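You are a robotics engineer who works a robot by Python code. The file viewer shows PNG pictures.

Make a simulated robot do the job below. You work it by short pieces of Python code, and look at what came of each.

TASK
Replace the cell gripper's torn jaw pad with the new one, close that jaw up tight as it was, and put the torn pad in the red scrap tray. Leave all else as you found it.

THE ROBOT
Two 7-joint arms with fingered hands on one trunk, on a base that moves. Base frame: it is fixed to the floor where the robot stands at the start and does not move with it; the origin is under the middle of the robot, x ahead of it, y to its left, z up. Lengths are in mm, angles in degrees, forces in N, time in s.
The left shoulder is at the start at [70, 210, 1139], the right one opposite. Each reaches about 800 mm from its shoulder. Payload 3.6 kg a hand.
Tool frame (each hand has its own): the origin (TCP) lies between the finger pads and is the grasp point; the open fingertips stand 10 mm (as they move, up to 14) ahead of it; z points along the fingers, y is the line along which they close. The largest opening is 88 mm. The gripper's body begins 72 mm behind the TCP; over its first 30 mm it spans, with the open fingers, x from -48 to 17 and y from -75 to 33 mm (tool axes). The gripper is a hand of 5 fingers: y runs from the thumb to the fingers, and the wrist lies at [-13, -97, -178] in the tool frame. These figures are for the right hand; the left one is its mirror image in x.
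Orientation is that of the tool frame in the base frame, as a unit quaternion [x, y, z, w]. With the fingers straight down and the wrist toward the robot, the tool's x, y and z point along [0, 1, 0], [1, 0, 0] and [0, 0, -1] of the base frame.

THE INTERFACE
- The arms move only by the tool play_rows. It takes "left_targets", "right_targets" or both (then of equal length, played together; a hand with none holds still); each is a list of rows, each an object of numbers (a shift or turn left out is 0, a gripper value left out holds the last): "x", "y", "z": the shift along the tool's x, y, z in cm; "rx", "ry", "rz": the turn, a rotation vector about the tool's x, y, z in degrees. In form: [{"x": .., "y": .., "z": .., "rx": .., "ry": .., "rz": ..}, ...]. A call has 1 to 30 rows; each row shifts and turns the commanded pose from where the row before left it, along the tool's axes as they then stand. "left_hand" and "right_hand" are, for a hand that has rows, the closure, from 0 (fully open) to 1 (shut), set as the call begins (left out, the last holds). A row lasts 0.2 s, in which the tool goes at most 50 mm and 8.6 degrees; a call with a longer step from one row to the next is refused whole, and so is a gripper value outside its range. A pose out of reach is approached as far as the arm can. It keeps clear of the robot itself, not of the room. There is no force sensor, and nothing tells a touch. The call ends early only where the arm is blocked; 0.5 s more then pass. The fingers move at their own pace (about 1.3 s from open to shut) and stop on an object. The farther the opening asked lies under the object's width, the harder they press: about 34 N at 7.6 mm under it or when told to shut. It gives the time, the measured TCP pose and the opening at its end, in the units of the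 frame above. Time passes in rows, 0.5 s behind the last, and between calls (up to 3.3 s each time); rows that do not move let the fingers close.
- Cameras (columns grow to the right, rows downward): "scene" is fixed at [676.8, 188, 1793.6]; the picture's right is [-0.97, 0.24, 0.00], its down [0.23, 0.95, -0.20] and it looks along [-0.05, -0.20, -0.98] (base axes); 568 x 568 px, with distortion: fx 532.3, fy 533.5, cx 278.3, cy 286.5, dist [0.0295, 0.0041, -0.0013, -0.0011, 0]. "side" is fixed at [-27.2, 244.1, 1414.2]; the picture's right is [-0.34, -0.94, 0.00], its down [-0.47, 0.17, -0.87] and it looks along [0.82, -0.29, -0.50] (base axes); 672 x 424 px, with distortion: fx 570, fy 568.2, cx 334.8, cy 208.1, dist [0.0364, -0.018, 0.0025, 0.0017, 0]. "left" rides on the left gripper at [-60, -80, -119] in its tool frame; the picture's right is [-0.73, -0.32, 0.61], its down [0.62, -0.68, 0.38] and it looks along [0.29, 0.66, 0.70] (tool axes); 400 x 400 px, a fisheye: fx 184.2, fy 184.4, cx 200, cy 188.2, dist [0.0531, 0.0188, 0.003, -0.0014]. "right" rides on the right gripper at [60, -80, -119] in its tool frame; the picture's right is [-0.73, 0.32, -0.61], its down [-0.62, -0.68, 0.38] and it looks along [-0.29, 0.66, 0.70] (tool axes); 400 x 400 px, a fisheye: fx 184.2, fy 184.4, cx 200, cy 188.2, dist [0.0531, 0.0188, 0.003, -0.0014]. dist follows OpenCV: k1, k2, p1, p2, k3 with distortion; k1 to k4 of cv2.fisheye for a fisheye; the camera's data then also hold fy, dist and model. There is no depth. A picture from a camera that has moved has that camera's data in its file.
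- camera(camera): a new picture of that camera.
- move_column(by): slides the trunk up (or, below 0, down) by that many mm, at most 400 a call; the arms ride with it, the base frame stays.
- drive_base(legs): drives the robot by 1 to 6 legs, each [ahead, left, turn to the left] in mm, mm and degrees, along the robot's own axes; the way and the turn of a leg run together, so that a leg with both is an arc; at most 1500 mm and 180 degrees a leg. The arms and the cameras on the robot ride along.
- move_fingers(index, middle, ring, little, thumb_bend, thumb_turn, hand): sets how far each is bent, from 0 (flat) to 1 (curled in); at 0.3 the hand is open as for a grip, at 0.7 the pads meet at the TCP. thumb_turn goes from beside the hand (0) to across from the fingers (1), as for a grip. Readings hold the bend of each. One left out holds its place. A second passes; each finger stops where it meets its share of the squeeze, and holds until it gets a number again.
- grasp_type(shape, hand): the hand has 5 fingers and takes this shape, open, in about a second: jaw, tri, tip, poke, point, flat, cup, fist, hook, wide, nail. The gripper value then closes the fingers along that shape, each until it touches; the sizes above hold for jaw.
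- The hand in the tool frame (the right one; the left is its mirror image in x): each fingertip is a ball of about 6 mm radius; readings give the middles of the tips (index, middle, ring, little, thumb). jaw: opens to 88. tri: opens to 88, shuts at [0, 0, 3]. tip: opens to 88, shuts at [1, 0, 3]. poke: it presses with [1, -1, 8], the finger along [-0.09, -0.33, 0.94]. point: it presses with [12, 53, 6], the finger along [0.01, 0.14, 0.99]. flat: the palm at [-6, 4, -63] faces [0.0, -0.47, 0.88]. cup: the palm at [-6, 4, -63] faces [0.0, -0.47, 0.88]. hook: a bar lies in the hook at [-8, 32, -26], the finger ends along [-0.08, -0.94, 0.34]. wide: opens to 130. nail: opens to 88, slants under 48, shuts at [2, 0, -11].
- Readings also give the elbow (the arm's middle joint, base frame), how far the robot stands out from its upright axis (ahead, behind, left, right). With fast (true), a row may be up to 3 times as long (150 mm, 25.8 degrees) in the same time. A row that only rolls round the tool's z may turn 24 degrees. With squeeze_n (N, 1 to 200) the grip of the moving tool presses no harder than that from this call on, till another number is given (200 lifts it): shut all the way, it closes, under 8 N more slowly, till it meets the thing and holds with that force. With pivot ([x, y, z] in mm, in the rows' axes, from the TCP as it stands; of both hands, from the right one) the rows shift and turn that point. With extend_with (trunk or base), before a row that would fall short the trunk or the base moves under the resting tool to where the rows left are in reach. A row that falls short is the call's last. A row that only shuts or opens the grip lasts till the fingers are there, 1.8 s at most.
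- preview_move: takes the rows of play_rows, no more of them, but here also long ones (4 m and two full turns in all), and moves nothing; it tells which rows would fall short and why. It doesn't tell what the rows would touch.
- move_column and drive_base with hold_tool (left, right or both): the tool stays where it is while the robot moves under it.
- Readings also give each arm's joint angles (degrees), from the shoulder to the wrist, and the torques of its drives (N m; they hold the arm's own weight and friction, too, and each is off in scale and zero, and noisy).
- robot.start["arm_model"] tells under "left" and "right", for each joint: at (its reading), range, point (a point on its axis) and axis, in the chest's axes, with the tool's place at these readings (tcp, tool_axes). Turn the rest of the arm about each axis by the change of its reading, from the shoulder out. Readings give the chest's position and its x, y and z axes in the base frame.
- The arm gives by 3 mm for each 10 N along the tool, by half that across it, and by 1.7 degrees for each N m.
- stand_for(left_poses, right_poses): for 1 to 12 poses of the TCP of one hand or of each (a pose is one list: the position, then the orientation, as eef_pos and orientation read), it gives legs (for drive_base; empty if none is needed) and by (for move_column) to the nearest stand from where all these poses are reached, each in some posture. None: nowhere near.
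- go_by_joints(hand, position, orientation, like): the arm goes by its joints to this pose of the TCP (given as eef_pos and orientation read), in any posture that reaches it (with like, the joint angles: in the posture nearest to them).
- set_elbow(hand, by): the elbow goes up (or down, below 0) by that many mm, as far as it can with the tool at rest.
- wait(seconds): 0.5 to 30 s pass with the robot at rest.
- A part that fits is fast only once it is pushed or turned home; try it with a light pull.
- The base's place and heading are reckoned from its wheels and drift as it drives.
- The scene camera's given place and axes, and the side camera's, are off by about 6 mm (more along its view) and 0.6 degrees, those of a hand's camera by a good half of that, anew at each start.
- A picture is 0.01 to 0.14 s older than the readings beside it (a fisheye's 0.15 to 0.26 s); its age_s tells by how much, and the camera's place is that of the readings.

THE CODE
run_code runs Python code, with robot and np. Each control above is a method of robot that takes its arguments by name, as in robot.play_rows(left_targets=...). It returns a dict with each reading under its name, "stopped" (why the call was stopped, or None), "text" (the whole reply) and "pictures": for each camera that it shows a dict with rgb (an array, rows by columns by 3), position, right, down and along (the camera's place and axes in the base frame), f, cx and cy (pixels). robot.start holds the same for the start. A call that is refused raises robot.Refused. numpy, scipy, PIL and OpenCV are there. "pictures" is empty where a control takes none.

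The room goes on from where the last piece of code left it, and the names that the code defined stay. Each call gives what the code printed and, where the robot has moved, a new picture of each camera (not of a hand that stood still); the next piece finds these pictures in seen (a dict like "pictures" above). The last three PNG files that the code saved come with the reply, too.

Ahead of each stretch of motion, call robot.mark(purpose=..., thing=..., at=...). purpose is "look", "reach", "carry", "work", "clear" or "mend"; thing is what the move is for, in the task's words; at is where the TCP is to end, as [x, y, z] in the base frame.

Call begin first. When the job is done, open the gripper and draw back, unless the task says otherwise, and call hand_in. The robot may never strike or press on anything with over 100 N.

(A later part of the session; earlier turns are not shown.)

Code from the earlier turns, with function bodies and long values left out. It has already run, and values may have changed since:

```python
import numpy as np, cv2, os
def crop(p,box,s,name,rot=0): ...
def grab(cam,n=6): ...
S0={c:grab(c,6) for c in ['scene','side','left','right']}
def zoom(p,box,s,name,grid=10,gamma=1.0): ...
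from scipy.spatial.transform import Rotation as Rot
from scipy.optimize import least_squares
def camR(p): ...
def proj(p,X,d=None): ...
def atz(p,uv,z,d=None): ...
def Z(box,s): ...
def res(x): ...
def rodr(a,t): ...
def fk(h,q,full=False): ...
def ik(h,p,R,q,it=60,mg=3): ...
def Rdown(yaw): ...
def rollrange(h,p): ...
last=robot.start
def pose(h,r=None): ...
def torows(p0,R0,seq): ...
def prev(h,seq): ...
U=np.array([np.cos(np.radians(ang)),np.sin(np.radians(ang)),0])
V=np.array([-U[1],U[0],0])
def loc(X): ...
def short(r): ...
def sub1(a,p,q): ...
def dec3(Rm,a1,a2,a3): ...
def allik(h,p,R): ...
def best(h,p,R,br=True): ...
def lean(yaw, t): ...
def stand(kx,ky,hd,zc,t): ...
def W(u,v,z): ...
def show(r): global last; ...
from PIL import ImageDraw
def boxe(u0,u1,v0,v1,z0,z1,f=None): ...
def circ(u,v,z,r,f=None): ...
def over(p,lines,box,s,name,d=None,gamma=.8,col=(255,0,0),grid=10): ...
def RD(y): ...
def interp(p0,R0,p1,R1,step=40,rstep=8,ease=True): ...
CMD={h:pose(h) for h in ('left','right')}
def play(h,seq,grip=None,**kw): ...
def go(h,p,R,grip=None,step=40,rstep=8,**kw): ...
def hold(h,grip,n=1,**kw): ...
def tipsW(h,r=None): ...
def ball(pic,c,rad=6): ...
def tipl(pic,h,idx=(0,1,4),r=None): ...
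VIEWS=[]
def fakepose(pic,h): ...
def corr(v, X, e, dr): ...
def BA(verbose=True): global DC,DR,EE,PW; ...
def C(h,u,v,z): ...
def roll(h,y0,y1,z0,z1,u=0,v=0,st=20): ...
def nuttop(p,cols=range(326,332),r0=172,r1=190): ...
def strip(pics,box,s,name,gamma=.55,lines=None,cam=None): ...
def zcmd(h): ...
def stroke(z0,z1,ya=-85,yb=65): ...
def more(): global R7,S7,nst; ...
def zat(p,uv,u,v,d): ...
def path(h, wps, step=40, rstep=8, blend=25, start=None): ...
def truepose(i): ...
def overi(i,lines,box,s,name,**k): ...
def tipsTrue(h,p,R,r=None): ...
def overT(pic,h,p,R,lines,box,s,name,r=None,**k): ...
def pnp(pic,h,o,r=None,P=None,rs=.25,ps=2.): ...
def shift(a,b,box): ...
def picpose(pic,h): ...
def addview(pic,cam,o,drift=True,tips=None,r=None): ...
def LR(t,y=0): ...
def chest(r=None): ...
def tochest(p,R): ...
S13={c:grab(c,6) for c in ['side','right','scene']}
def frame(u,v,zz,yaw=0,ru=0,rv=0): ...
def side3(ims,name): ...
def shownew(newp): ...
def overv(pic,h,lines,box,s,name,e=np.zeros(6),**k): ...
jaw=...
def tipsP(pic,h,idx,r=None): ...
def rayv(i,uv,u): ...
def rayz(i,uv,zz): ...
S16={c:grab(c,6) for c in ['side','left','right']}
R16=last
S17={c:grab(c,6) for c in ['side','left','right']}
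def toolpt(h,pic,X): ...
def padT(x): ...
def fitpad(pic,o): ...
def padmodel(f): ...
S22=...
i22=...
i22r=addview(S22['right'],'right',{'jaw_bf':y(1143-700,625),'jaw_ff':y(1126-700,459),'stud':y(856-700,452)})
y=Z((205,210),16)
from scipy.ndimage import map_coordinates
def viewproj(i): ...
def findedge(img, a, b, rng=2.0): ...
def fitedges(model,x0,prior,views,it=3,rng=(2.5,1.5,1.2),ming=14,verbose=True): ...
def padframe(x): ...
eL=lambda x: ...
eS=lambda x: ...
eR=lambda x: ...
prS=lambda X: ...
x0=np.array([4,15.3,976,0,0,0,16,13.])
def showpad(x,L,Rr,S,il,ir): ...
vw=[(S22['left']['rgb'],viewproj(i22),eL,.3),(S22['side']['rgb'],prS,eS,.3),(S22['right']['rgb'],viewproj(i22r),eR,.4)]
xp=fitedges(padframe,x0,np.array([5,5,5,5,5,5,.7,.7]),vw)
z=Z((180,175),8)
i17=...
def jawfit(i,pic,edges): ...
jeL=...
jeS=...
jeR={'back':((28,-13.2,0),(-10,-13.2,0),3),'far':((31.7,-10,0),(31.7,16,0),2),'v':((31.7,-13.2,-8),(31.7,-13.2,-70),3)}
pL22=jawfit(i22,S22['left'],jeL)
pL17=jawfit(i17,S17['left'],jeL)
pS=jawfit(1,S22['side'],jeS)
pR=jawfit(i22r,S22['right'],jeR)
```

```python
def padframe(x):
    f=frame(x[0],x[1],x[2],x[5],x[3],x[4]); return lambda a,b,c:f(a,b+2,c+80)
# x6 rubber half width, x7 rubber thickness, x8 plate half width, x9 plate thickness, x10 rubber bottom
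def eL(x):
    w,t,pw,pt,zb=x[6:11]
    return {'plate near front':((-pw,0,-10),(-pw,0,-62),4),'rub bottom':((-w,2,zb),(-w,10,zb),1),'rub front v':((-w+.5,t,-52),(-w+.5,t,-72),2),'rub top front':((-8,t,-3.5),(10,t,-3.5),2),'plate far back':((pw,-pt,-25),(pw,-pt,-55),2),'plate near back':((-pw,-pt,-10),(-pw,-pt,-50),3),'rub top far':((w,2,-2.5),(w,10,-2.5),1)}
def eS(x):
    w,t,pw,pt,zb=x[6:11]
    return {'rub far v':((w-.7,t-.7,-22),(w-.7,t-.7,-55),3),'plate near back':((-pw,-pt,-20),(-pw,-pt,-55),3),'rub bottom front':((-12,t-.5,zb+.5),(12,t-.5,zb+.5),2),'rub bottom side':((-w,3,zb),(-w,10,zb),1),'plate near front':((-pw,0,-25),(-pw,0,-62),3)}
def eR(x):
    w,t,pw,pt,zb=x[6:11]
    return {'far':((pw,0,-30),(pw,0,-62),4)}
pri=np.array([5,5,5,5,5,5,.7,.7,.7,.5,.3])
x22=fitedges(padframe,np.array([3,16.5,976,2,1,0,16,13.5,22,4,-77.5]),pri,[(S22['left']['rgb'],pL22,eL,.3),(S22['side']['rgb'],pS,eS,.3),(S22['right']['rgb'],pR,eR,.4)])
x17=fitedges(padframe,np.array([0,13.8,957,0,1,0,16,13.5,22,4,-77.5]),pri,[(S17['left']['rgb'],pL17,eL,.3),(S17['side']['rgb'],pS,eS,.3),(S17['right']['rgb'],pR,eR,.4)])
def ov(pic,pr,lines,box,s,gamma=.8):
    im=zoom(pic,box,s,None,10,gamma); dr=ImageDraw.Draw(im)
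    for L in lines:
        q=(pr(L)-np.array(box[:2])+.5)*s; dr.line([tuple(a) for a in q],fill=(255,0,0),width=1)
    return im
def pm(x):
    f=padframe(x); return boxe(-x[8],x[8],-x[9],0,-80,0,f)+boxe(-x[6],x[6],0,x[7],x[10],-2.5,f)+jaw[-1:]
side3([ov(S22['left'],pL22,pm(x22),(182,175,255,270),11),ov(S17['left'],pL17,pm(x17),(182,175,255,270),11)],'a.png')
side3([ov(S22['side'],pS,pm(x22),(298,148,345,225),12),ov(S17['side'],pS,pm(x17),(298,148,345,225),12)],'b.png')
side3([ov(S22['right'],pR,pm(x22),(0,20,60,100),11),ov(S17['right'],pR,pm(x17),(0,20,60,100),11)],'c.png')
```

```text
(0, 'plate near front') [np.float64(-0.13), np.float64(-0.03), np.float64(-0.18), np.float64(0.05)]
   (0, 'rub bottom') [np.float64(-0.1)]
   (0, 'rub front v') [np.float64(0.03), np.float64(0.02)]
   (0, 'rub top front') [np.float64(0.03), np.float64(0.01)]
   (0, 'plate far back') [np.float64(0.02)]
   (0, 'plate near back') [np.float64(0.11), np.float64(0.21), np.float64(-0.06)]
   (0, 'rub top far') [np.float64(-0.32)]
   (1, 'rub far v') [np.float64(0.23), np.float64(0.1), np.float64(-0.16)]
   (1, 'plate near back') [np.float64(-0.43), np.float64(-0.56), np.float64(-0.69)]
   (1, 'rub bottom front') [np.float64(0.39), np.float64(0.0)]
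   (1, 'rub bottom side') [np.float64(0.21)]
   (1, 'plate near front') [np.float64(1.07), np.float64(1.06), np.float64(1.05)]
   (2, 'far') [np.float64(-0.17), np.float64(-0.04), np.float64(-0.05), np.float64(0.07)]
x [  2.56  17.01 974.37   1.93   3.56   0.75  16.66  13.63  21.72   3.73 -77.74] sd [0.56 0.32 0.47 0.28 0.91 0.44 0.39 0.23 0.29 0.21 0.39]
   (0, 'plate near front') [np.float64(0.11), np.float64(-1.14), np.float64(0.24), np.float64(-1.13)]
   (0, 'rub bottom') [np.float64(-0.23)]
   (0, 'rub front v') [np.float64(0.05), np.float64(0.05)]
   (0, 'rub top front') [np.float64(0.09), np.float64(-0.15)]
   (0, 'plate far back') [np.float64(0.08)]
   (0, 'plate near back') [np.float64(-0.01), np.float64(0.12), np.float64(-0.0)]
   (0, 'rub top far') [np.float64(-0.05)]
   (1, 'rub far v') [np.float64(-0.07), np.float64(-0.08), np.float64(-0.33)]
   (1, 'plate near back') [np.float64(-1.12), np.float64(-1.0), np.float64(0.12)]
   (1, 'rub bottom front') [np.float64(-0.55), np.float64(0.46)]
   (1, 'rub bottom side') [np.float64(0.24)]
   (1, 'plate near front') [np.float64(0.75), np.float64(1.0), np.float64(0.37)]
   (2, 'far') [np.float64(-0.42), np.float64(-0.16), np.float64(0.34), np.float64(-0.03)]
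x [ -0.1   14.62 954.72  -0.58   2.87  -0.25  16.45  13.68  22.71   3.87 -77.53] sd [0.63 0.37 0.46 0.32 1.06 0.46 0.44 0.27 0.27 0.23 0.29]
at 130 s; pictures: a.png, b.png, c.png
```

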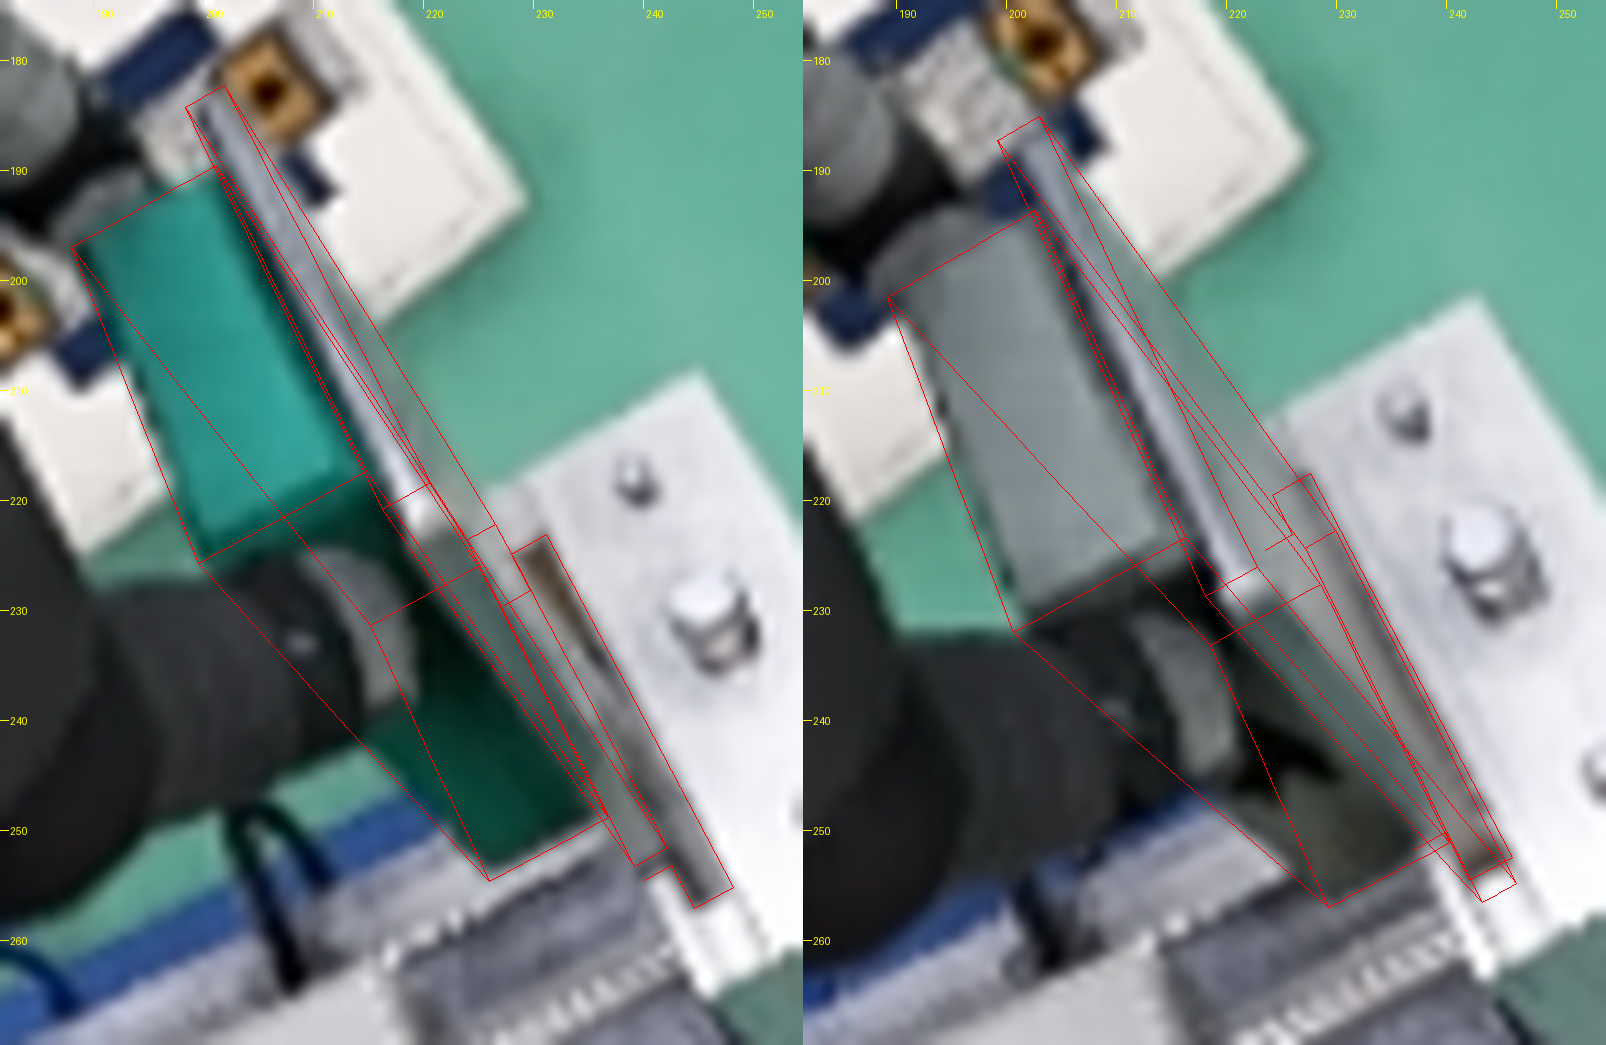

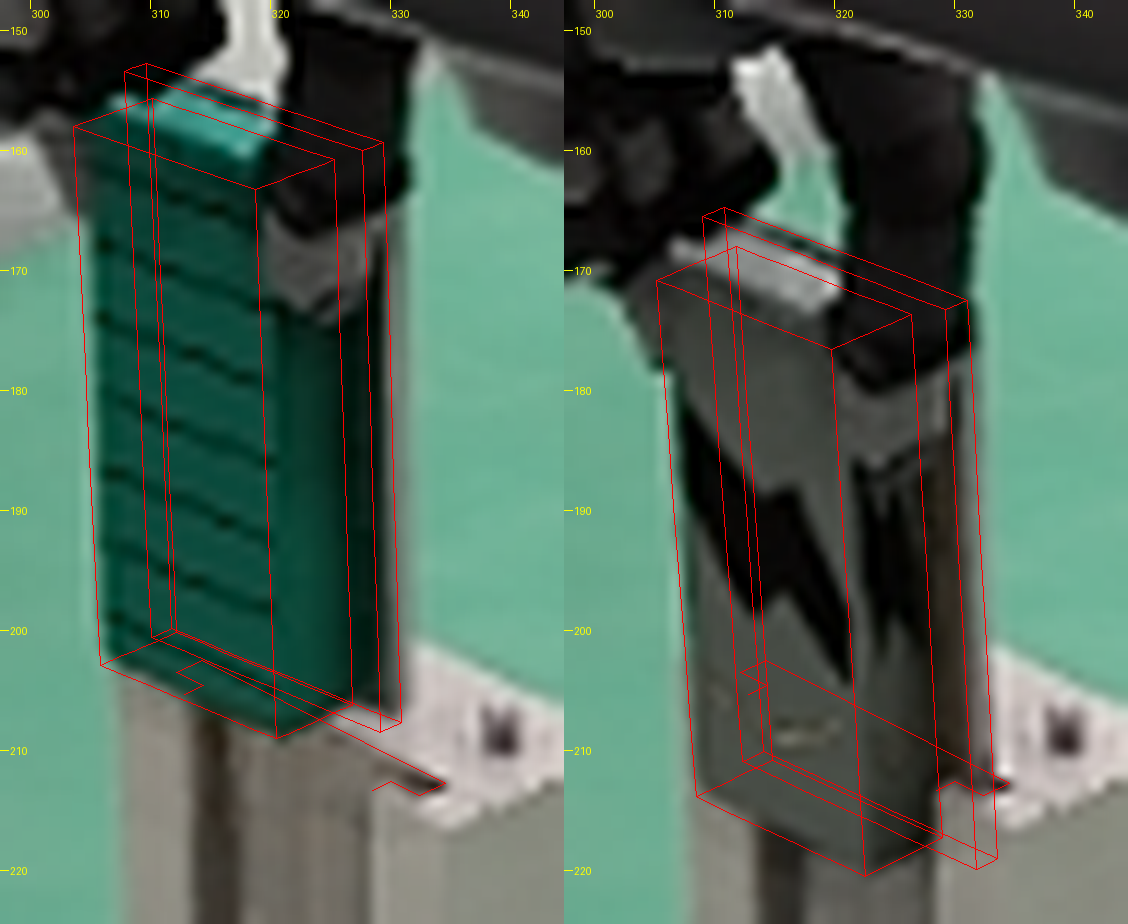

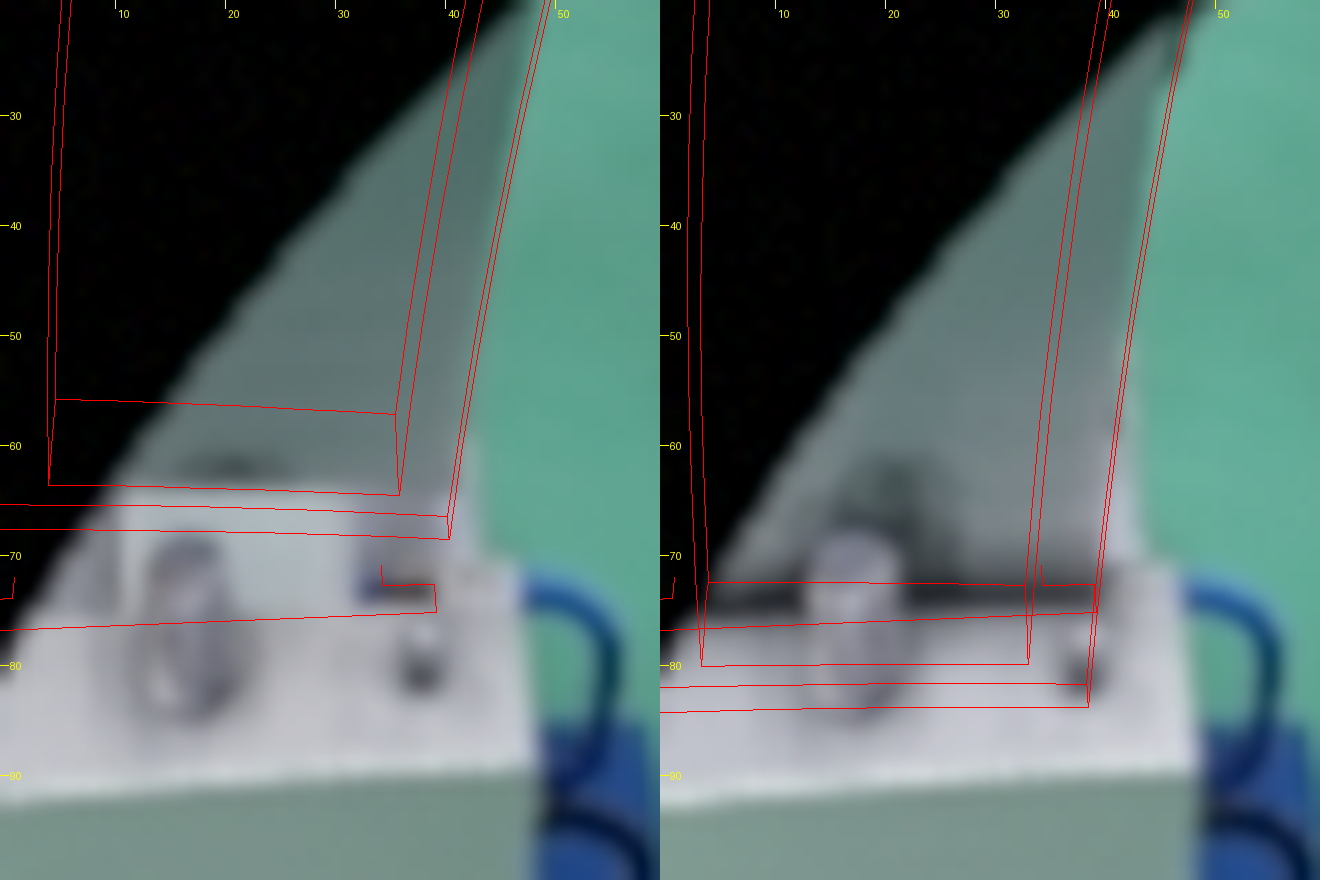

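```python
Bm=np.c_[U,V,[0,0,1]]
def correct(h,ptrue,piv,target,eul):
    Rc=Bm@Rot.from_euler('xyz',eul,degrees=True).inv().as_matrix()@Bm.T
    pn=W(*target)+Rc@(W(*ptrue)-W(*piv)); return CMD[h][0]+pn-W(*ptrue),Rc@CMD[h][1]
p,R=correct('left',truepose(i22),(2.56,17.0,976),(-0.3,14.3,970.5),(1.9,2.7,.6)); print(loc(p)-loc(CMD['left'][0]))
r=play('left',interp(*CMD['left'],p,R,step=3))
def remeasure(x0):
    S={c:grab(c,6) for c in ['side','left','right']}
    return S
S23=remeasure(0); R23=last
def quickview(pic,h,edges,x0=np.zeros(6)):
    v=dict(drift=True,p=picpose(pic,h)[0]); dr=DR.copy(); d=DC[h].copy()
    pr0=lambda X:proj(pic,corr(v,np.atleast_2d(X),np.zeros(6),dr),d)
    mod=lambda x:frame(x[0],x[1],x[2]+967,x[5],x[3],x[4])
    x=fitedges(mod,x0,np.array([2,2,1.5,.15,.15,.3]),[(pic['rgb'],pr0,lambda x:edges,.25)],rng=(3,1.5,1.))
    f=mod(x); return lambda X:pr0(np.array([f(*(loc(a)-[0,0,967])) for a in np.atleast_2d(X)]))
pL23=quickview(S23['left'],'left',jeL); pR23=quickview(S23['right'],'right',jeR,np.array([2.,-1,0,0,0,0]))
x23=fitedges(padframe,np.array([-.3,14.3,969,0,0.5,0,16.5,13.6,22,3.8,-77.6]),pri,[(S23['left']['rgb'],pL23,eL,.3),(S23['side']['rgb'],pS,eS,.3),(S23['right']['rgb'],pR23,eR,.4)])
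side3([ov(S23['left'],pL23,pm(x23),(182,175,255,270),11),zoom(S23['left'],(215,215,260,270),17,None,gamma=.9)],'a.png')
side3([zoom(S23['side'],(298,148,345,225),12,None,gamma=.8),ov(S23['right'],pR23,pm(x23),(0,20,60,100),11)],'b.png')
```

```text
[-6.02 -0.36 -6.18]
stopped None t 131.6
left loc [  -7.93   26.83 1037.5 ] yaw -0.2 z [0.041, -0.29] w 28.4 q [101.8, 33.0, -114.7, 127.4, 40.6, -63.0, 116.9]
right loc [ 114.07 -200.05 1002.8 ] yaw 32.7 z [0.002, -0.001] w 52.3 q [104.7, 50.2, -124.9, 96.4, -94.8, 29.6, -161.9]
 err [-0.61  0.19  0.68] [-0.06  0.19  0.3 ] tips [[0.4, 28.1, 2.7], [7.4, -1.6, -49.1], [21.1, -4.0, -54.2], [31.3, -4.8, -60.3], [0.0, -10.8, 1.0]] bend [0.5, 1.0, 1.0, 1.0, 0.63, 1.0]
   (0, 'far') [np.float64(0.05), np.float64(0.04)]
   (0, 'back') [np.float64(-0.07), np.float64(-0.08), np.float64(0.03), np.float64(0.02)]
   (0, 'near') [np.float64(-0.13), np.float64(-0.01), np.float64(0.11)]
   (0, 'vback') [np.float64(0.52)]
   (0, 'vfront') [np.float64(-0.13), np.float64(0.0)]
x [-0.11 -0.92  2.02 -0.02  0.01  0.19] sd [0.37 0.15 0.85 0.14 0.15 0.28]
   (0, 'back') [np.float64(-0.08), np.float64(0.05), np.float64(0.05)]
   (0, 'far') [np.float64(0.02), np.float64(-0.1)]
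   (0, 'v') [np.float64(-0.11), np.float64(1.01), np.float64(-0.49)]
x [ 2.53 -1.59 -0.33  0.01  0.02 -0.01] sd [0.24 1.36 1.19 0.15 0.15 0.29]
   (0, 'plate near front') [np.float64(-0.06), np.float64(-0.04), np.float64(-0.03), np.float64(-0.01)]
   (0, 'rub bottom') [np.float64(-0.08)]
   (0, 'rub front v') [np.float64(-0.19), np.float64(-0.04)]
   (0, 'rub top front') [np.float64(0.15), np.float64(-0.29)]
   (0, 'plate far back') [np.float64(-0.16), np.float64(-0.03)]
   (0, 'plate near back') [np.float64(-0.87), np.float64(0.67), np.float64(0.7)]
   (0, 'rub top far') [np.float64(-1.44)]
   (1, 'rub far v') [np.float64(0.26), np.float64(0.22), np.float64(0.18)]
   (1, 'plate near back') [np.float64(-0.06), np.float64(0.02), np.float64(0.1)]
   (1, 'rub bottom front') [np.float64(0.19), np.float64(0.22)]
   (1, 'rub bottom side') [np.float64(0.16)]
   (1, 'plate near front') [np.float64(-0.06), np.float64(0.01), np.float64(0.09)]
   (2, 'far') [np.float64(-1.19), np.float64(-0.11), np.float64(0.45), np.float64(0.89)]
x [ -0.12  15.26 968.83   0.44  -0.62   1.04  16.84  13.58  23.78   4.29 -77.89] sd [0.57 0.34 0.64 0.29 0.93 0.5  0.42 0.25 0.23 0.37 0.48]
at 132 s; pictures: scene, left, side, a.png, b.png
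```

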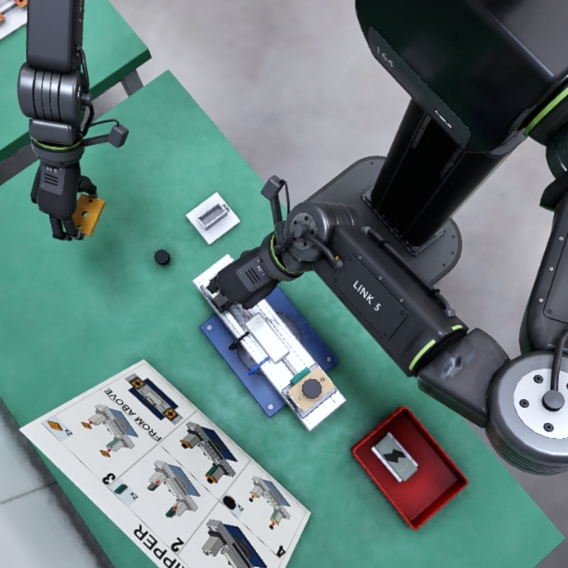

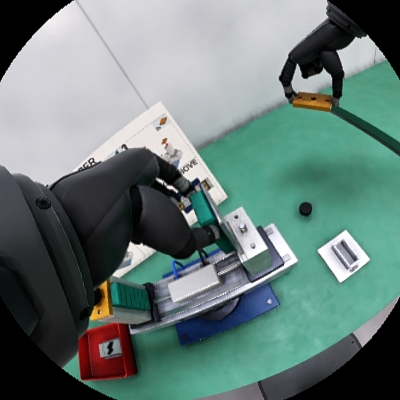

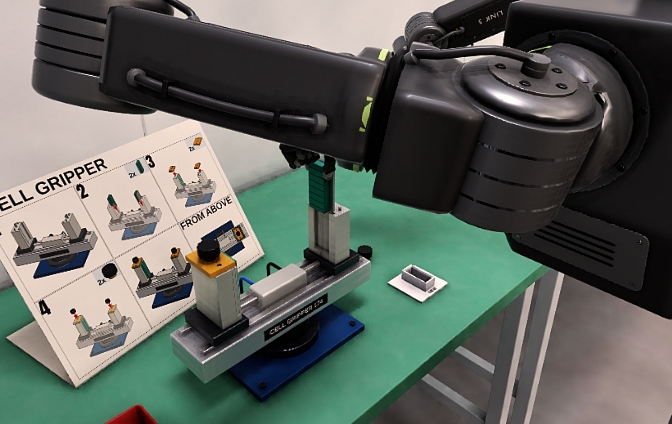

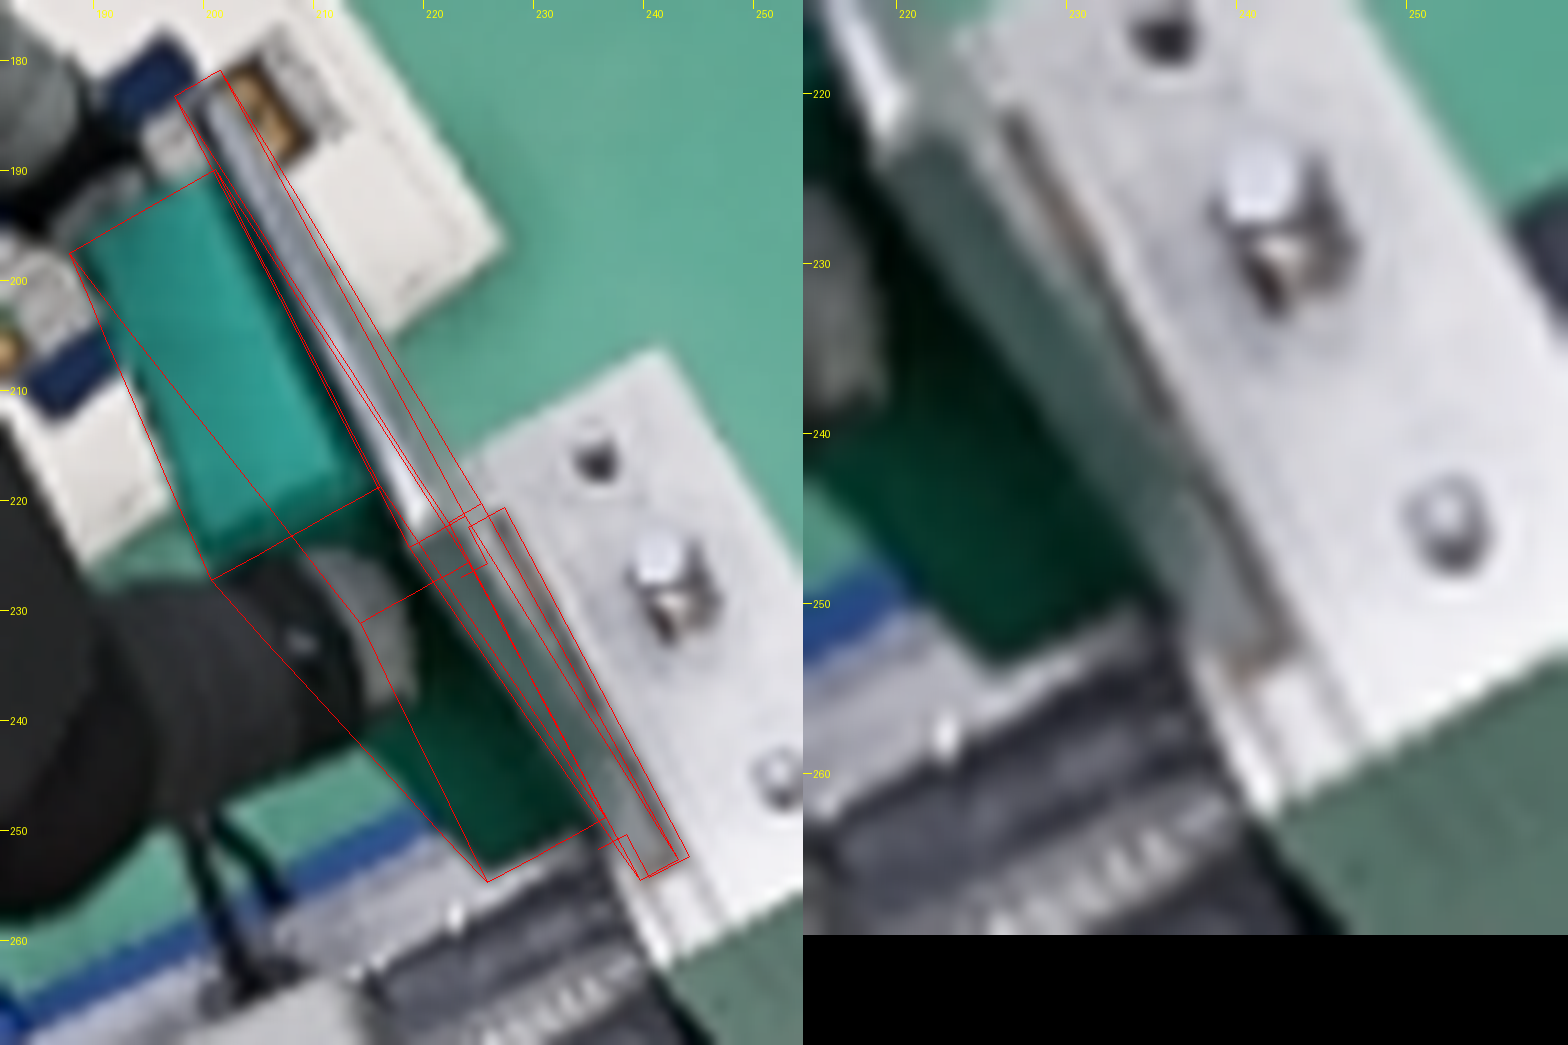

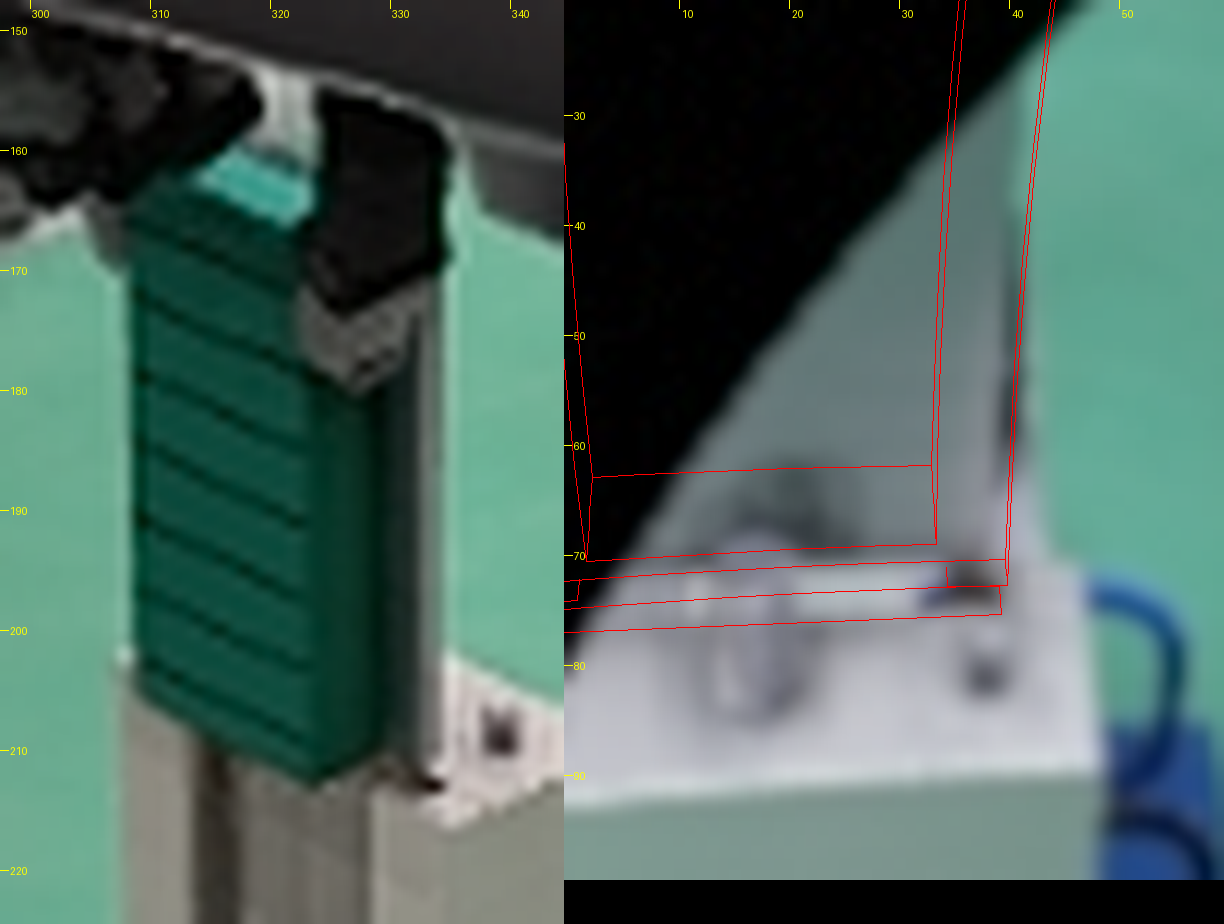

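```python
p,R=CMD['left']; R1=Rot.from_euler('z',-.5,degrees=True).as_matrix()@R; p1=p-0.8*V-0.1*U
robot.mark(purpose='work',thing='new jaw pad: slide into the slot',at=(p1-[0,0,82]).tolist())
r=play('left',[(p1-[0,0,d],R1) for d in (0.3,1.5,3.5,6,9,13)]); print(r['left_joint torques'],R23['left_joint torques'])
S24=remeasure(0); R24=last
strip([S23['left'],S24['left']],(182,175,262,275),10,'a.png',gamma=.8)
side3([zoom(S24['side'],(298,148,345,235),11,None,gamma=.8),zoom(S24['right'],(0,20,60,100),11,None,gamma=.8)],'b.png')
```

```text
stopped None t 133.2
left loc [  -6.69   25.93 1024.7 ] yaw -0.7 z [0.036, -0.293] w 28.4 q [99.8, 32.7, -115.3, 126.5, 38.3, -62.4, 117.0]
right loc [ 114.12 -199.96 1002.8 ] yaw 32.7 z [0.002, -0.001] w 52.3 q [104.7, 50.2, -124.9, 96.5, -94.8, 29.6, -161.8]
 err [0.73 0.09 0.88] [-0.23  0.25  0.3 ] tips [[1.8, 28.1, 2.2], [7.4, -1.6, -49.1], [21.1, -4.0, -54.2], [31.3, -4.8, -60.3], [0.0, -10.8, 1.0]] bend [0.5, 1.0, 1.0, 1.0, 0.63, 1.0]
[10.62, -0.02, 5.59, -0.24, -0.77, 0.11, -0.08] [10.47, 0.71, 5.49, -0.08, -0.75, -0.03, -0.04]
at 133 s; pictures: scene, left, side, a.png, b.png
```

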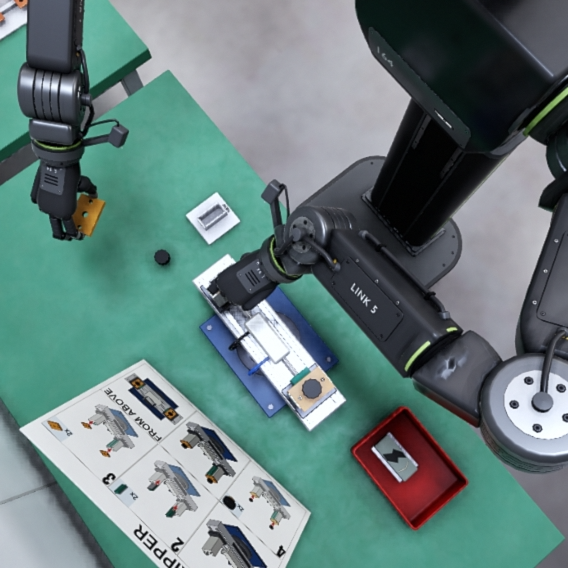

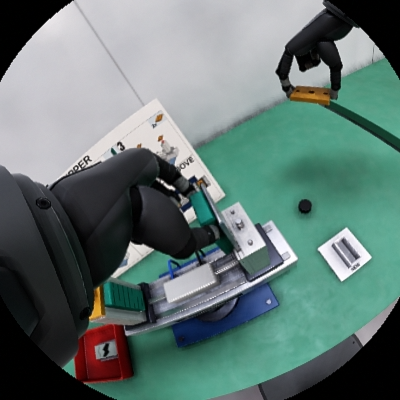

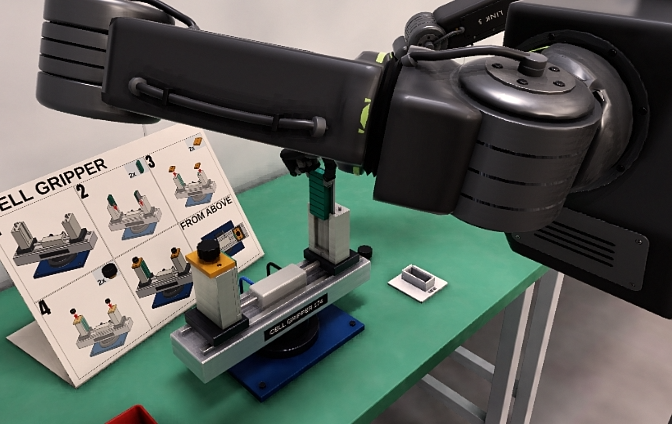

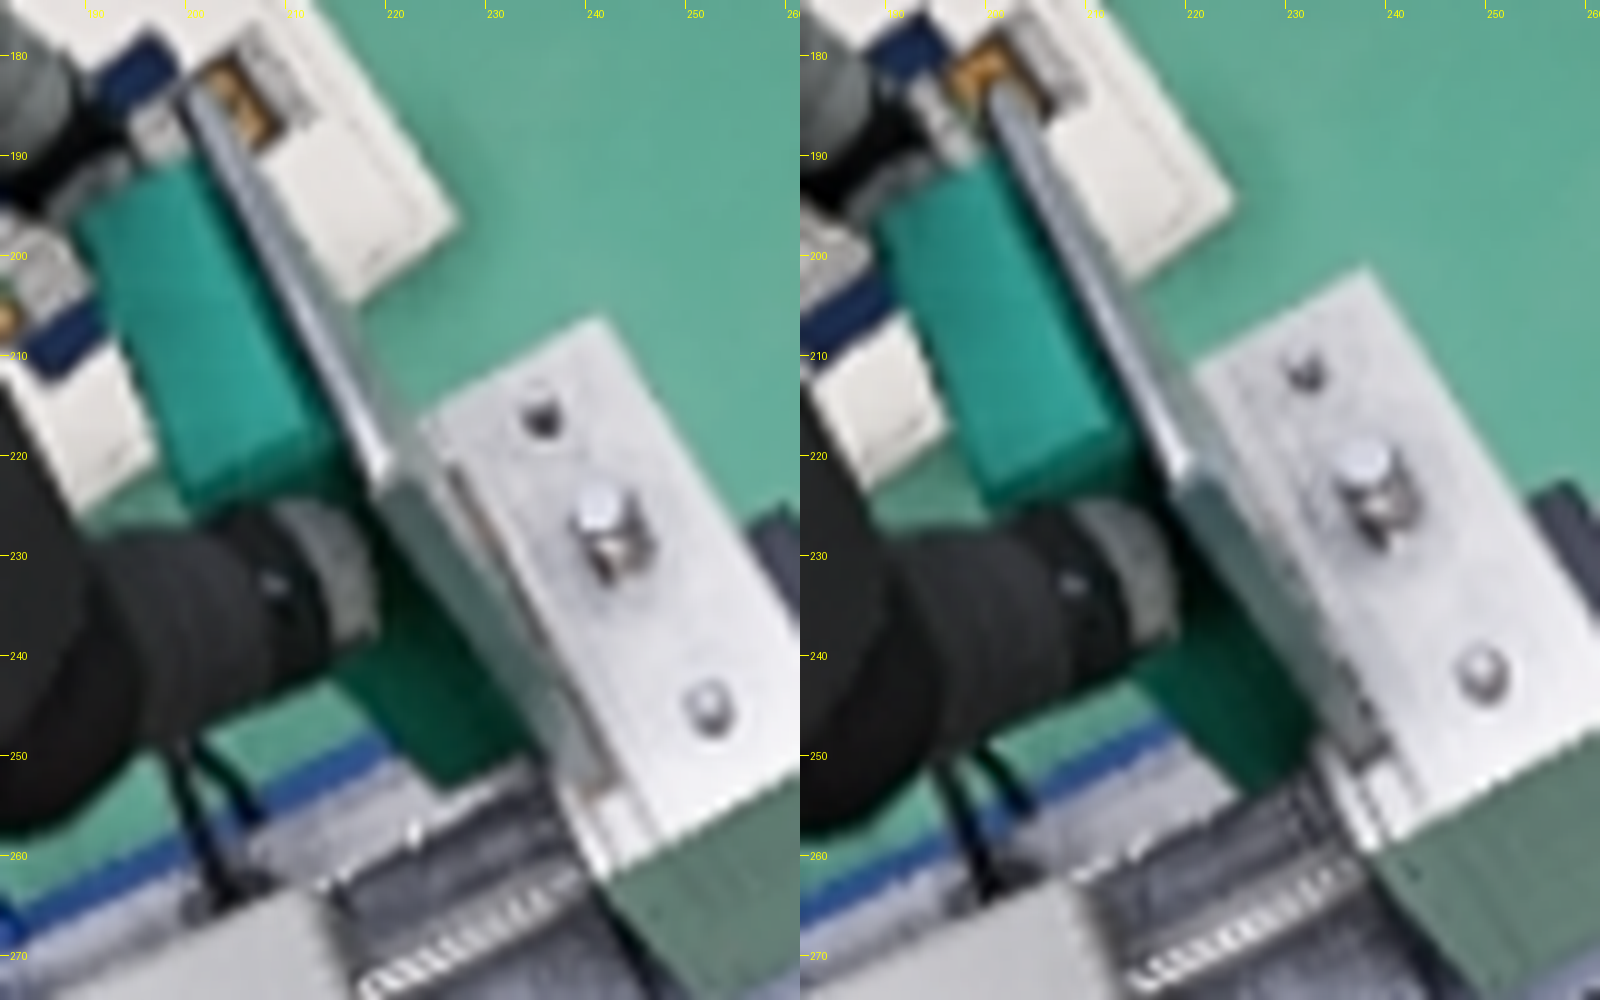

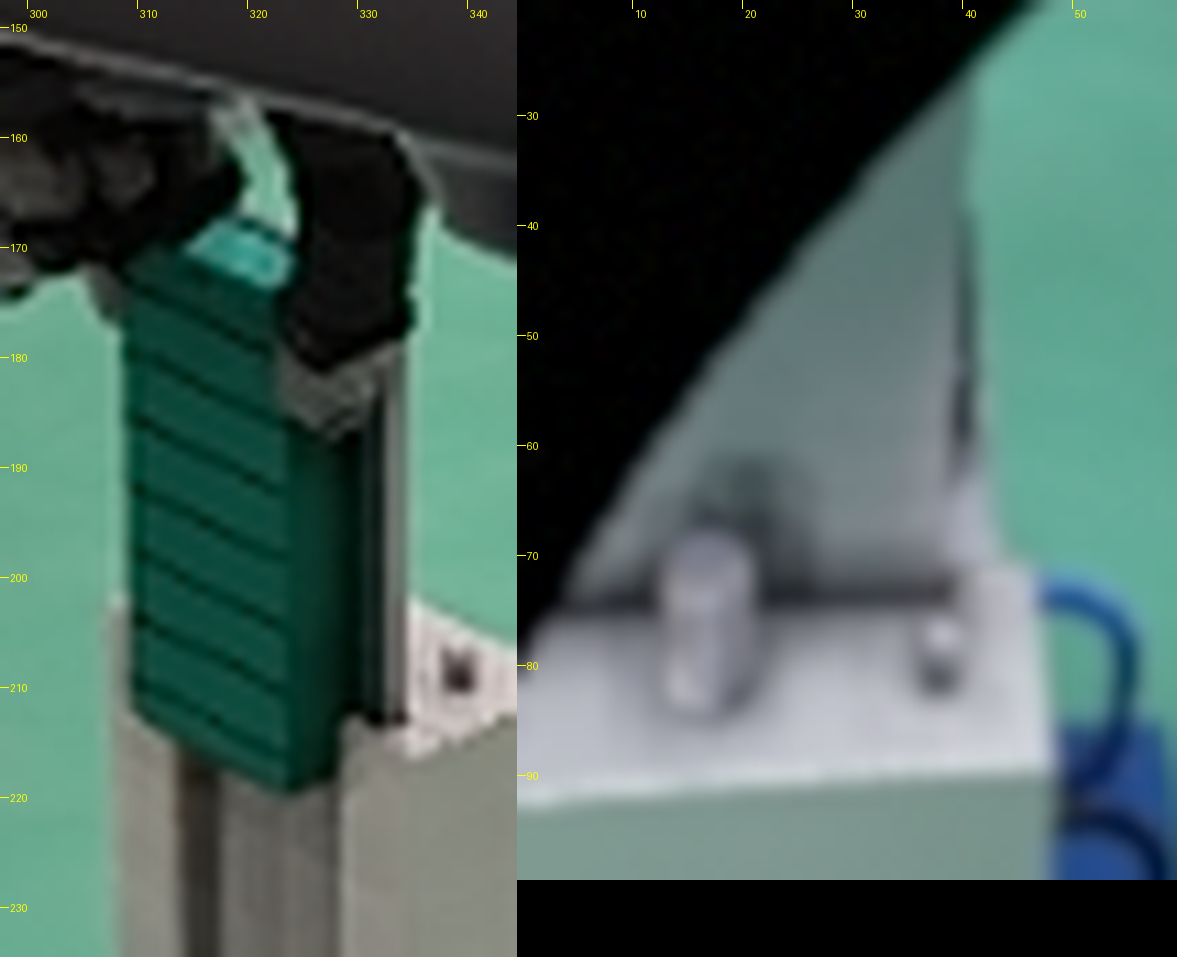

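```python
p,R=CMD['left']; R1=Rot.from_rotvec(np.radians(.8)*V).as_matrix()@R
ds=(4,12,22,32,42,51,58,64,68,71,73)
seq=[]
for d in ds:
    t=min(1,d/35); seq.append((p+t*(0.8*V+1.0*U)-[0,0,d],R@Rot.from_rotvec(t*Rot.from_matrix(R.T@R1).as_rotvec()).as_matrix()))
r=play('left',seq); print(r['left_joint torques'],R16['left_joint torques'])
S25=remeasure(0); R25=last
strip([S16['left'],S25['left']],(180,165,270,275),9,'a.png',gamma=.8)
side3([zoom(S13['side'],(298,185,355,270),9,None,gamma=.7),zoom(S25['side'],(298,185,355,270),9,None,gamma=.7)],'b.png')
strip([S16['right'],S25['right']],(0,45,60,100),12,'c.png',gamma=.8)
```

```text
stopped None t 135.8
left loc [ -5.41  26.33 953.5 ] yaw -1.0 z [0.03, -0.287] w 28.4 q [90.4, 30.5, -119.3, 120.8, 27.1, -60.2, 120.3]
right loc [ 113.68 -200.19 1003.  ] yaw 32.7 z [0.002, -0.001] w 51.5 q [104.7, 50.2, -124.9, 96.4, -94.8, 29.6, -161.9]
 err [ 1.01 -0.31  2.68] [ 0.29 -0.05  0.06] tips [[1.8, 28.1, 2.2], [7.4, -1.6, -49.1], [21.1, -4.0, -54.2], [31.3, -4.8, -60.3], [0.0, -10.8, 1.0]] bend [0.51, 1.0, 1.0, 1.0, 0.63, 1.0]
[8.83, 0.03, 4.0, 0.24, -0.18, -0.03, -0.18] [10.62, 0.19, 4.99, 0.41, -0.56, 0.05, -0.03]
at 136 s; pictures: scene, left, side, a.png, b.png, c.png
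```

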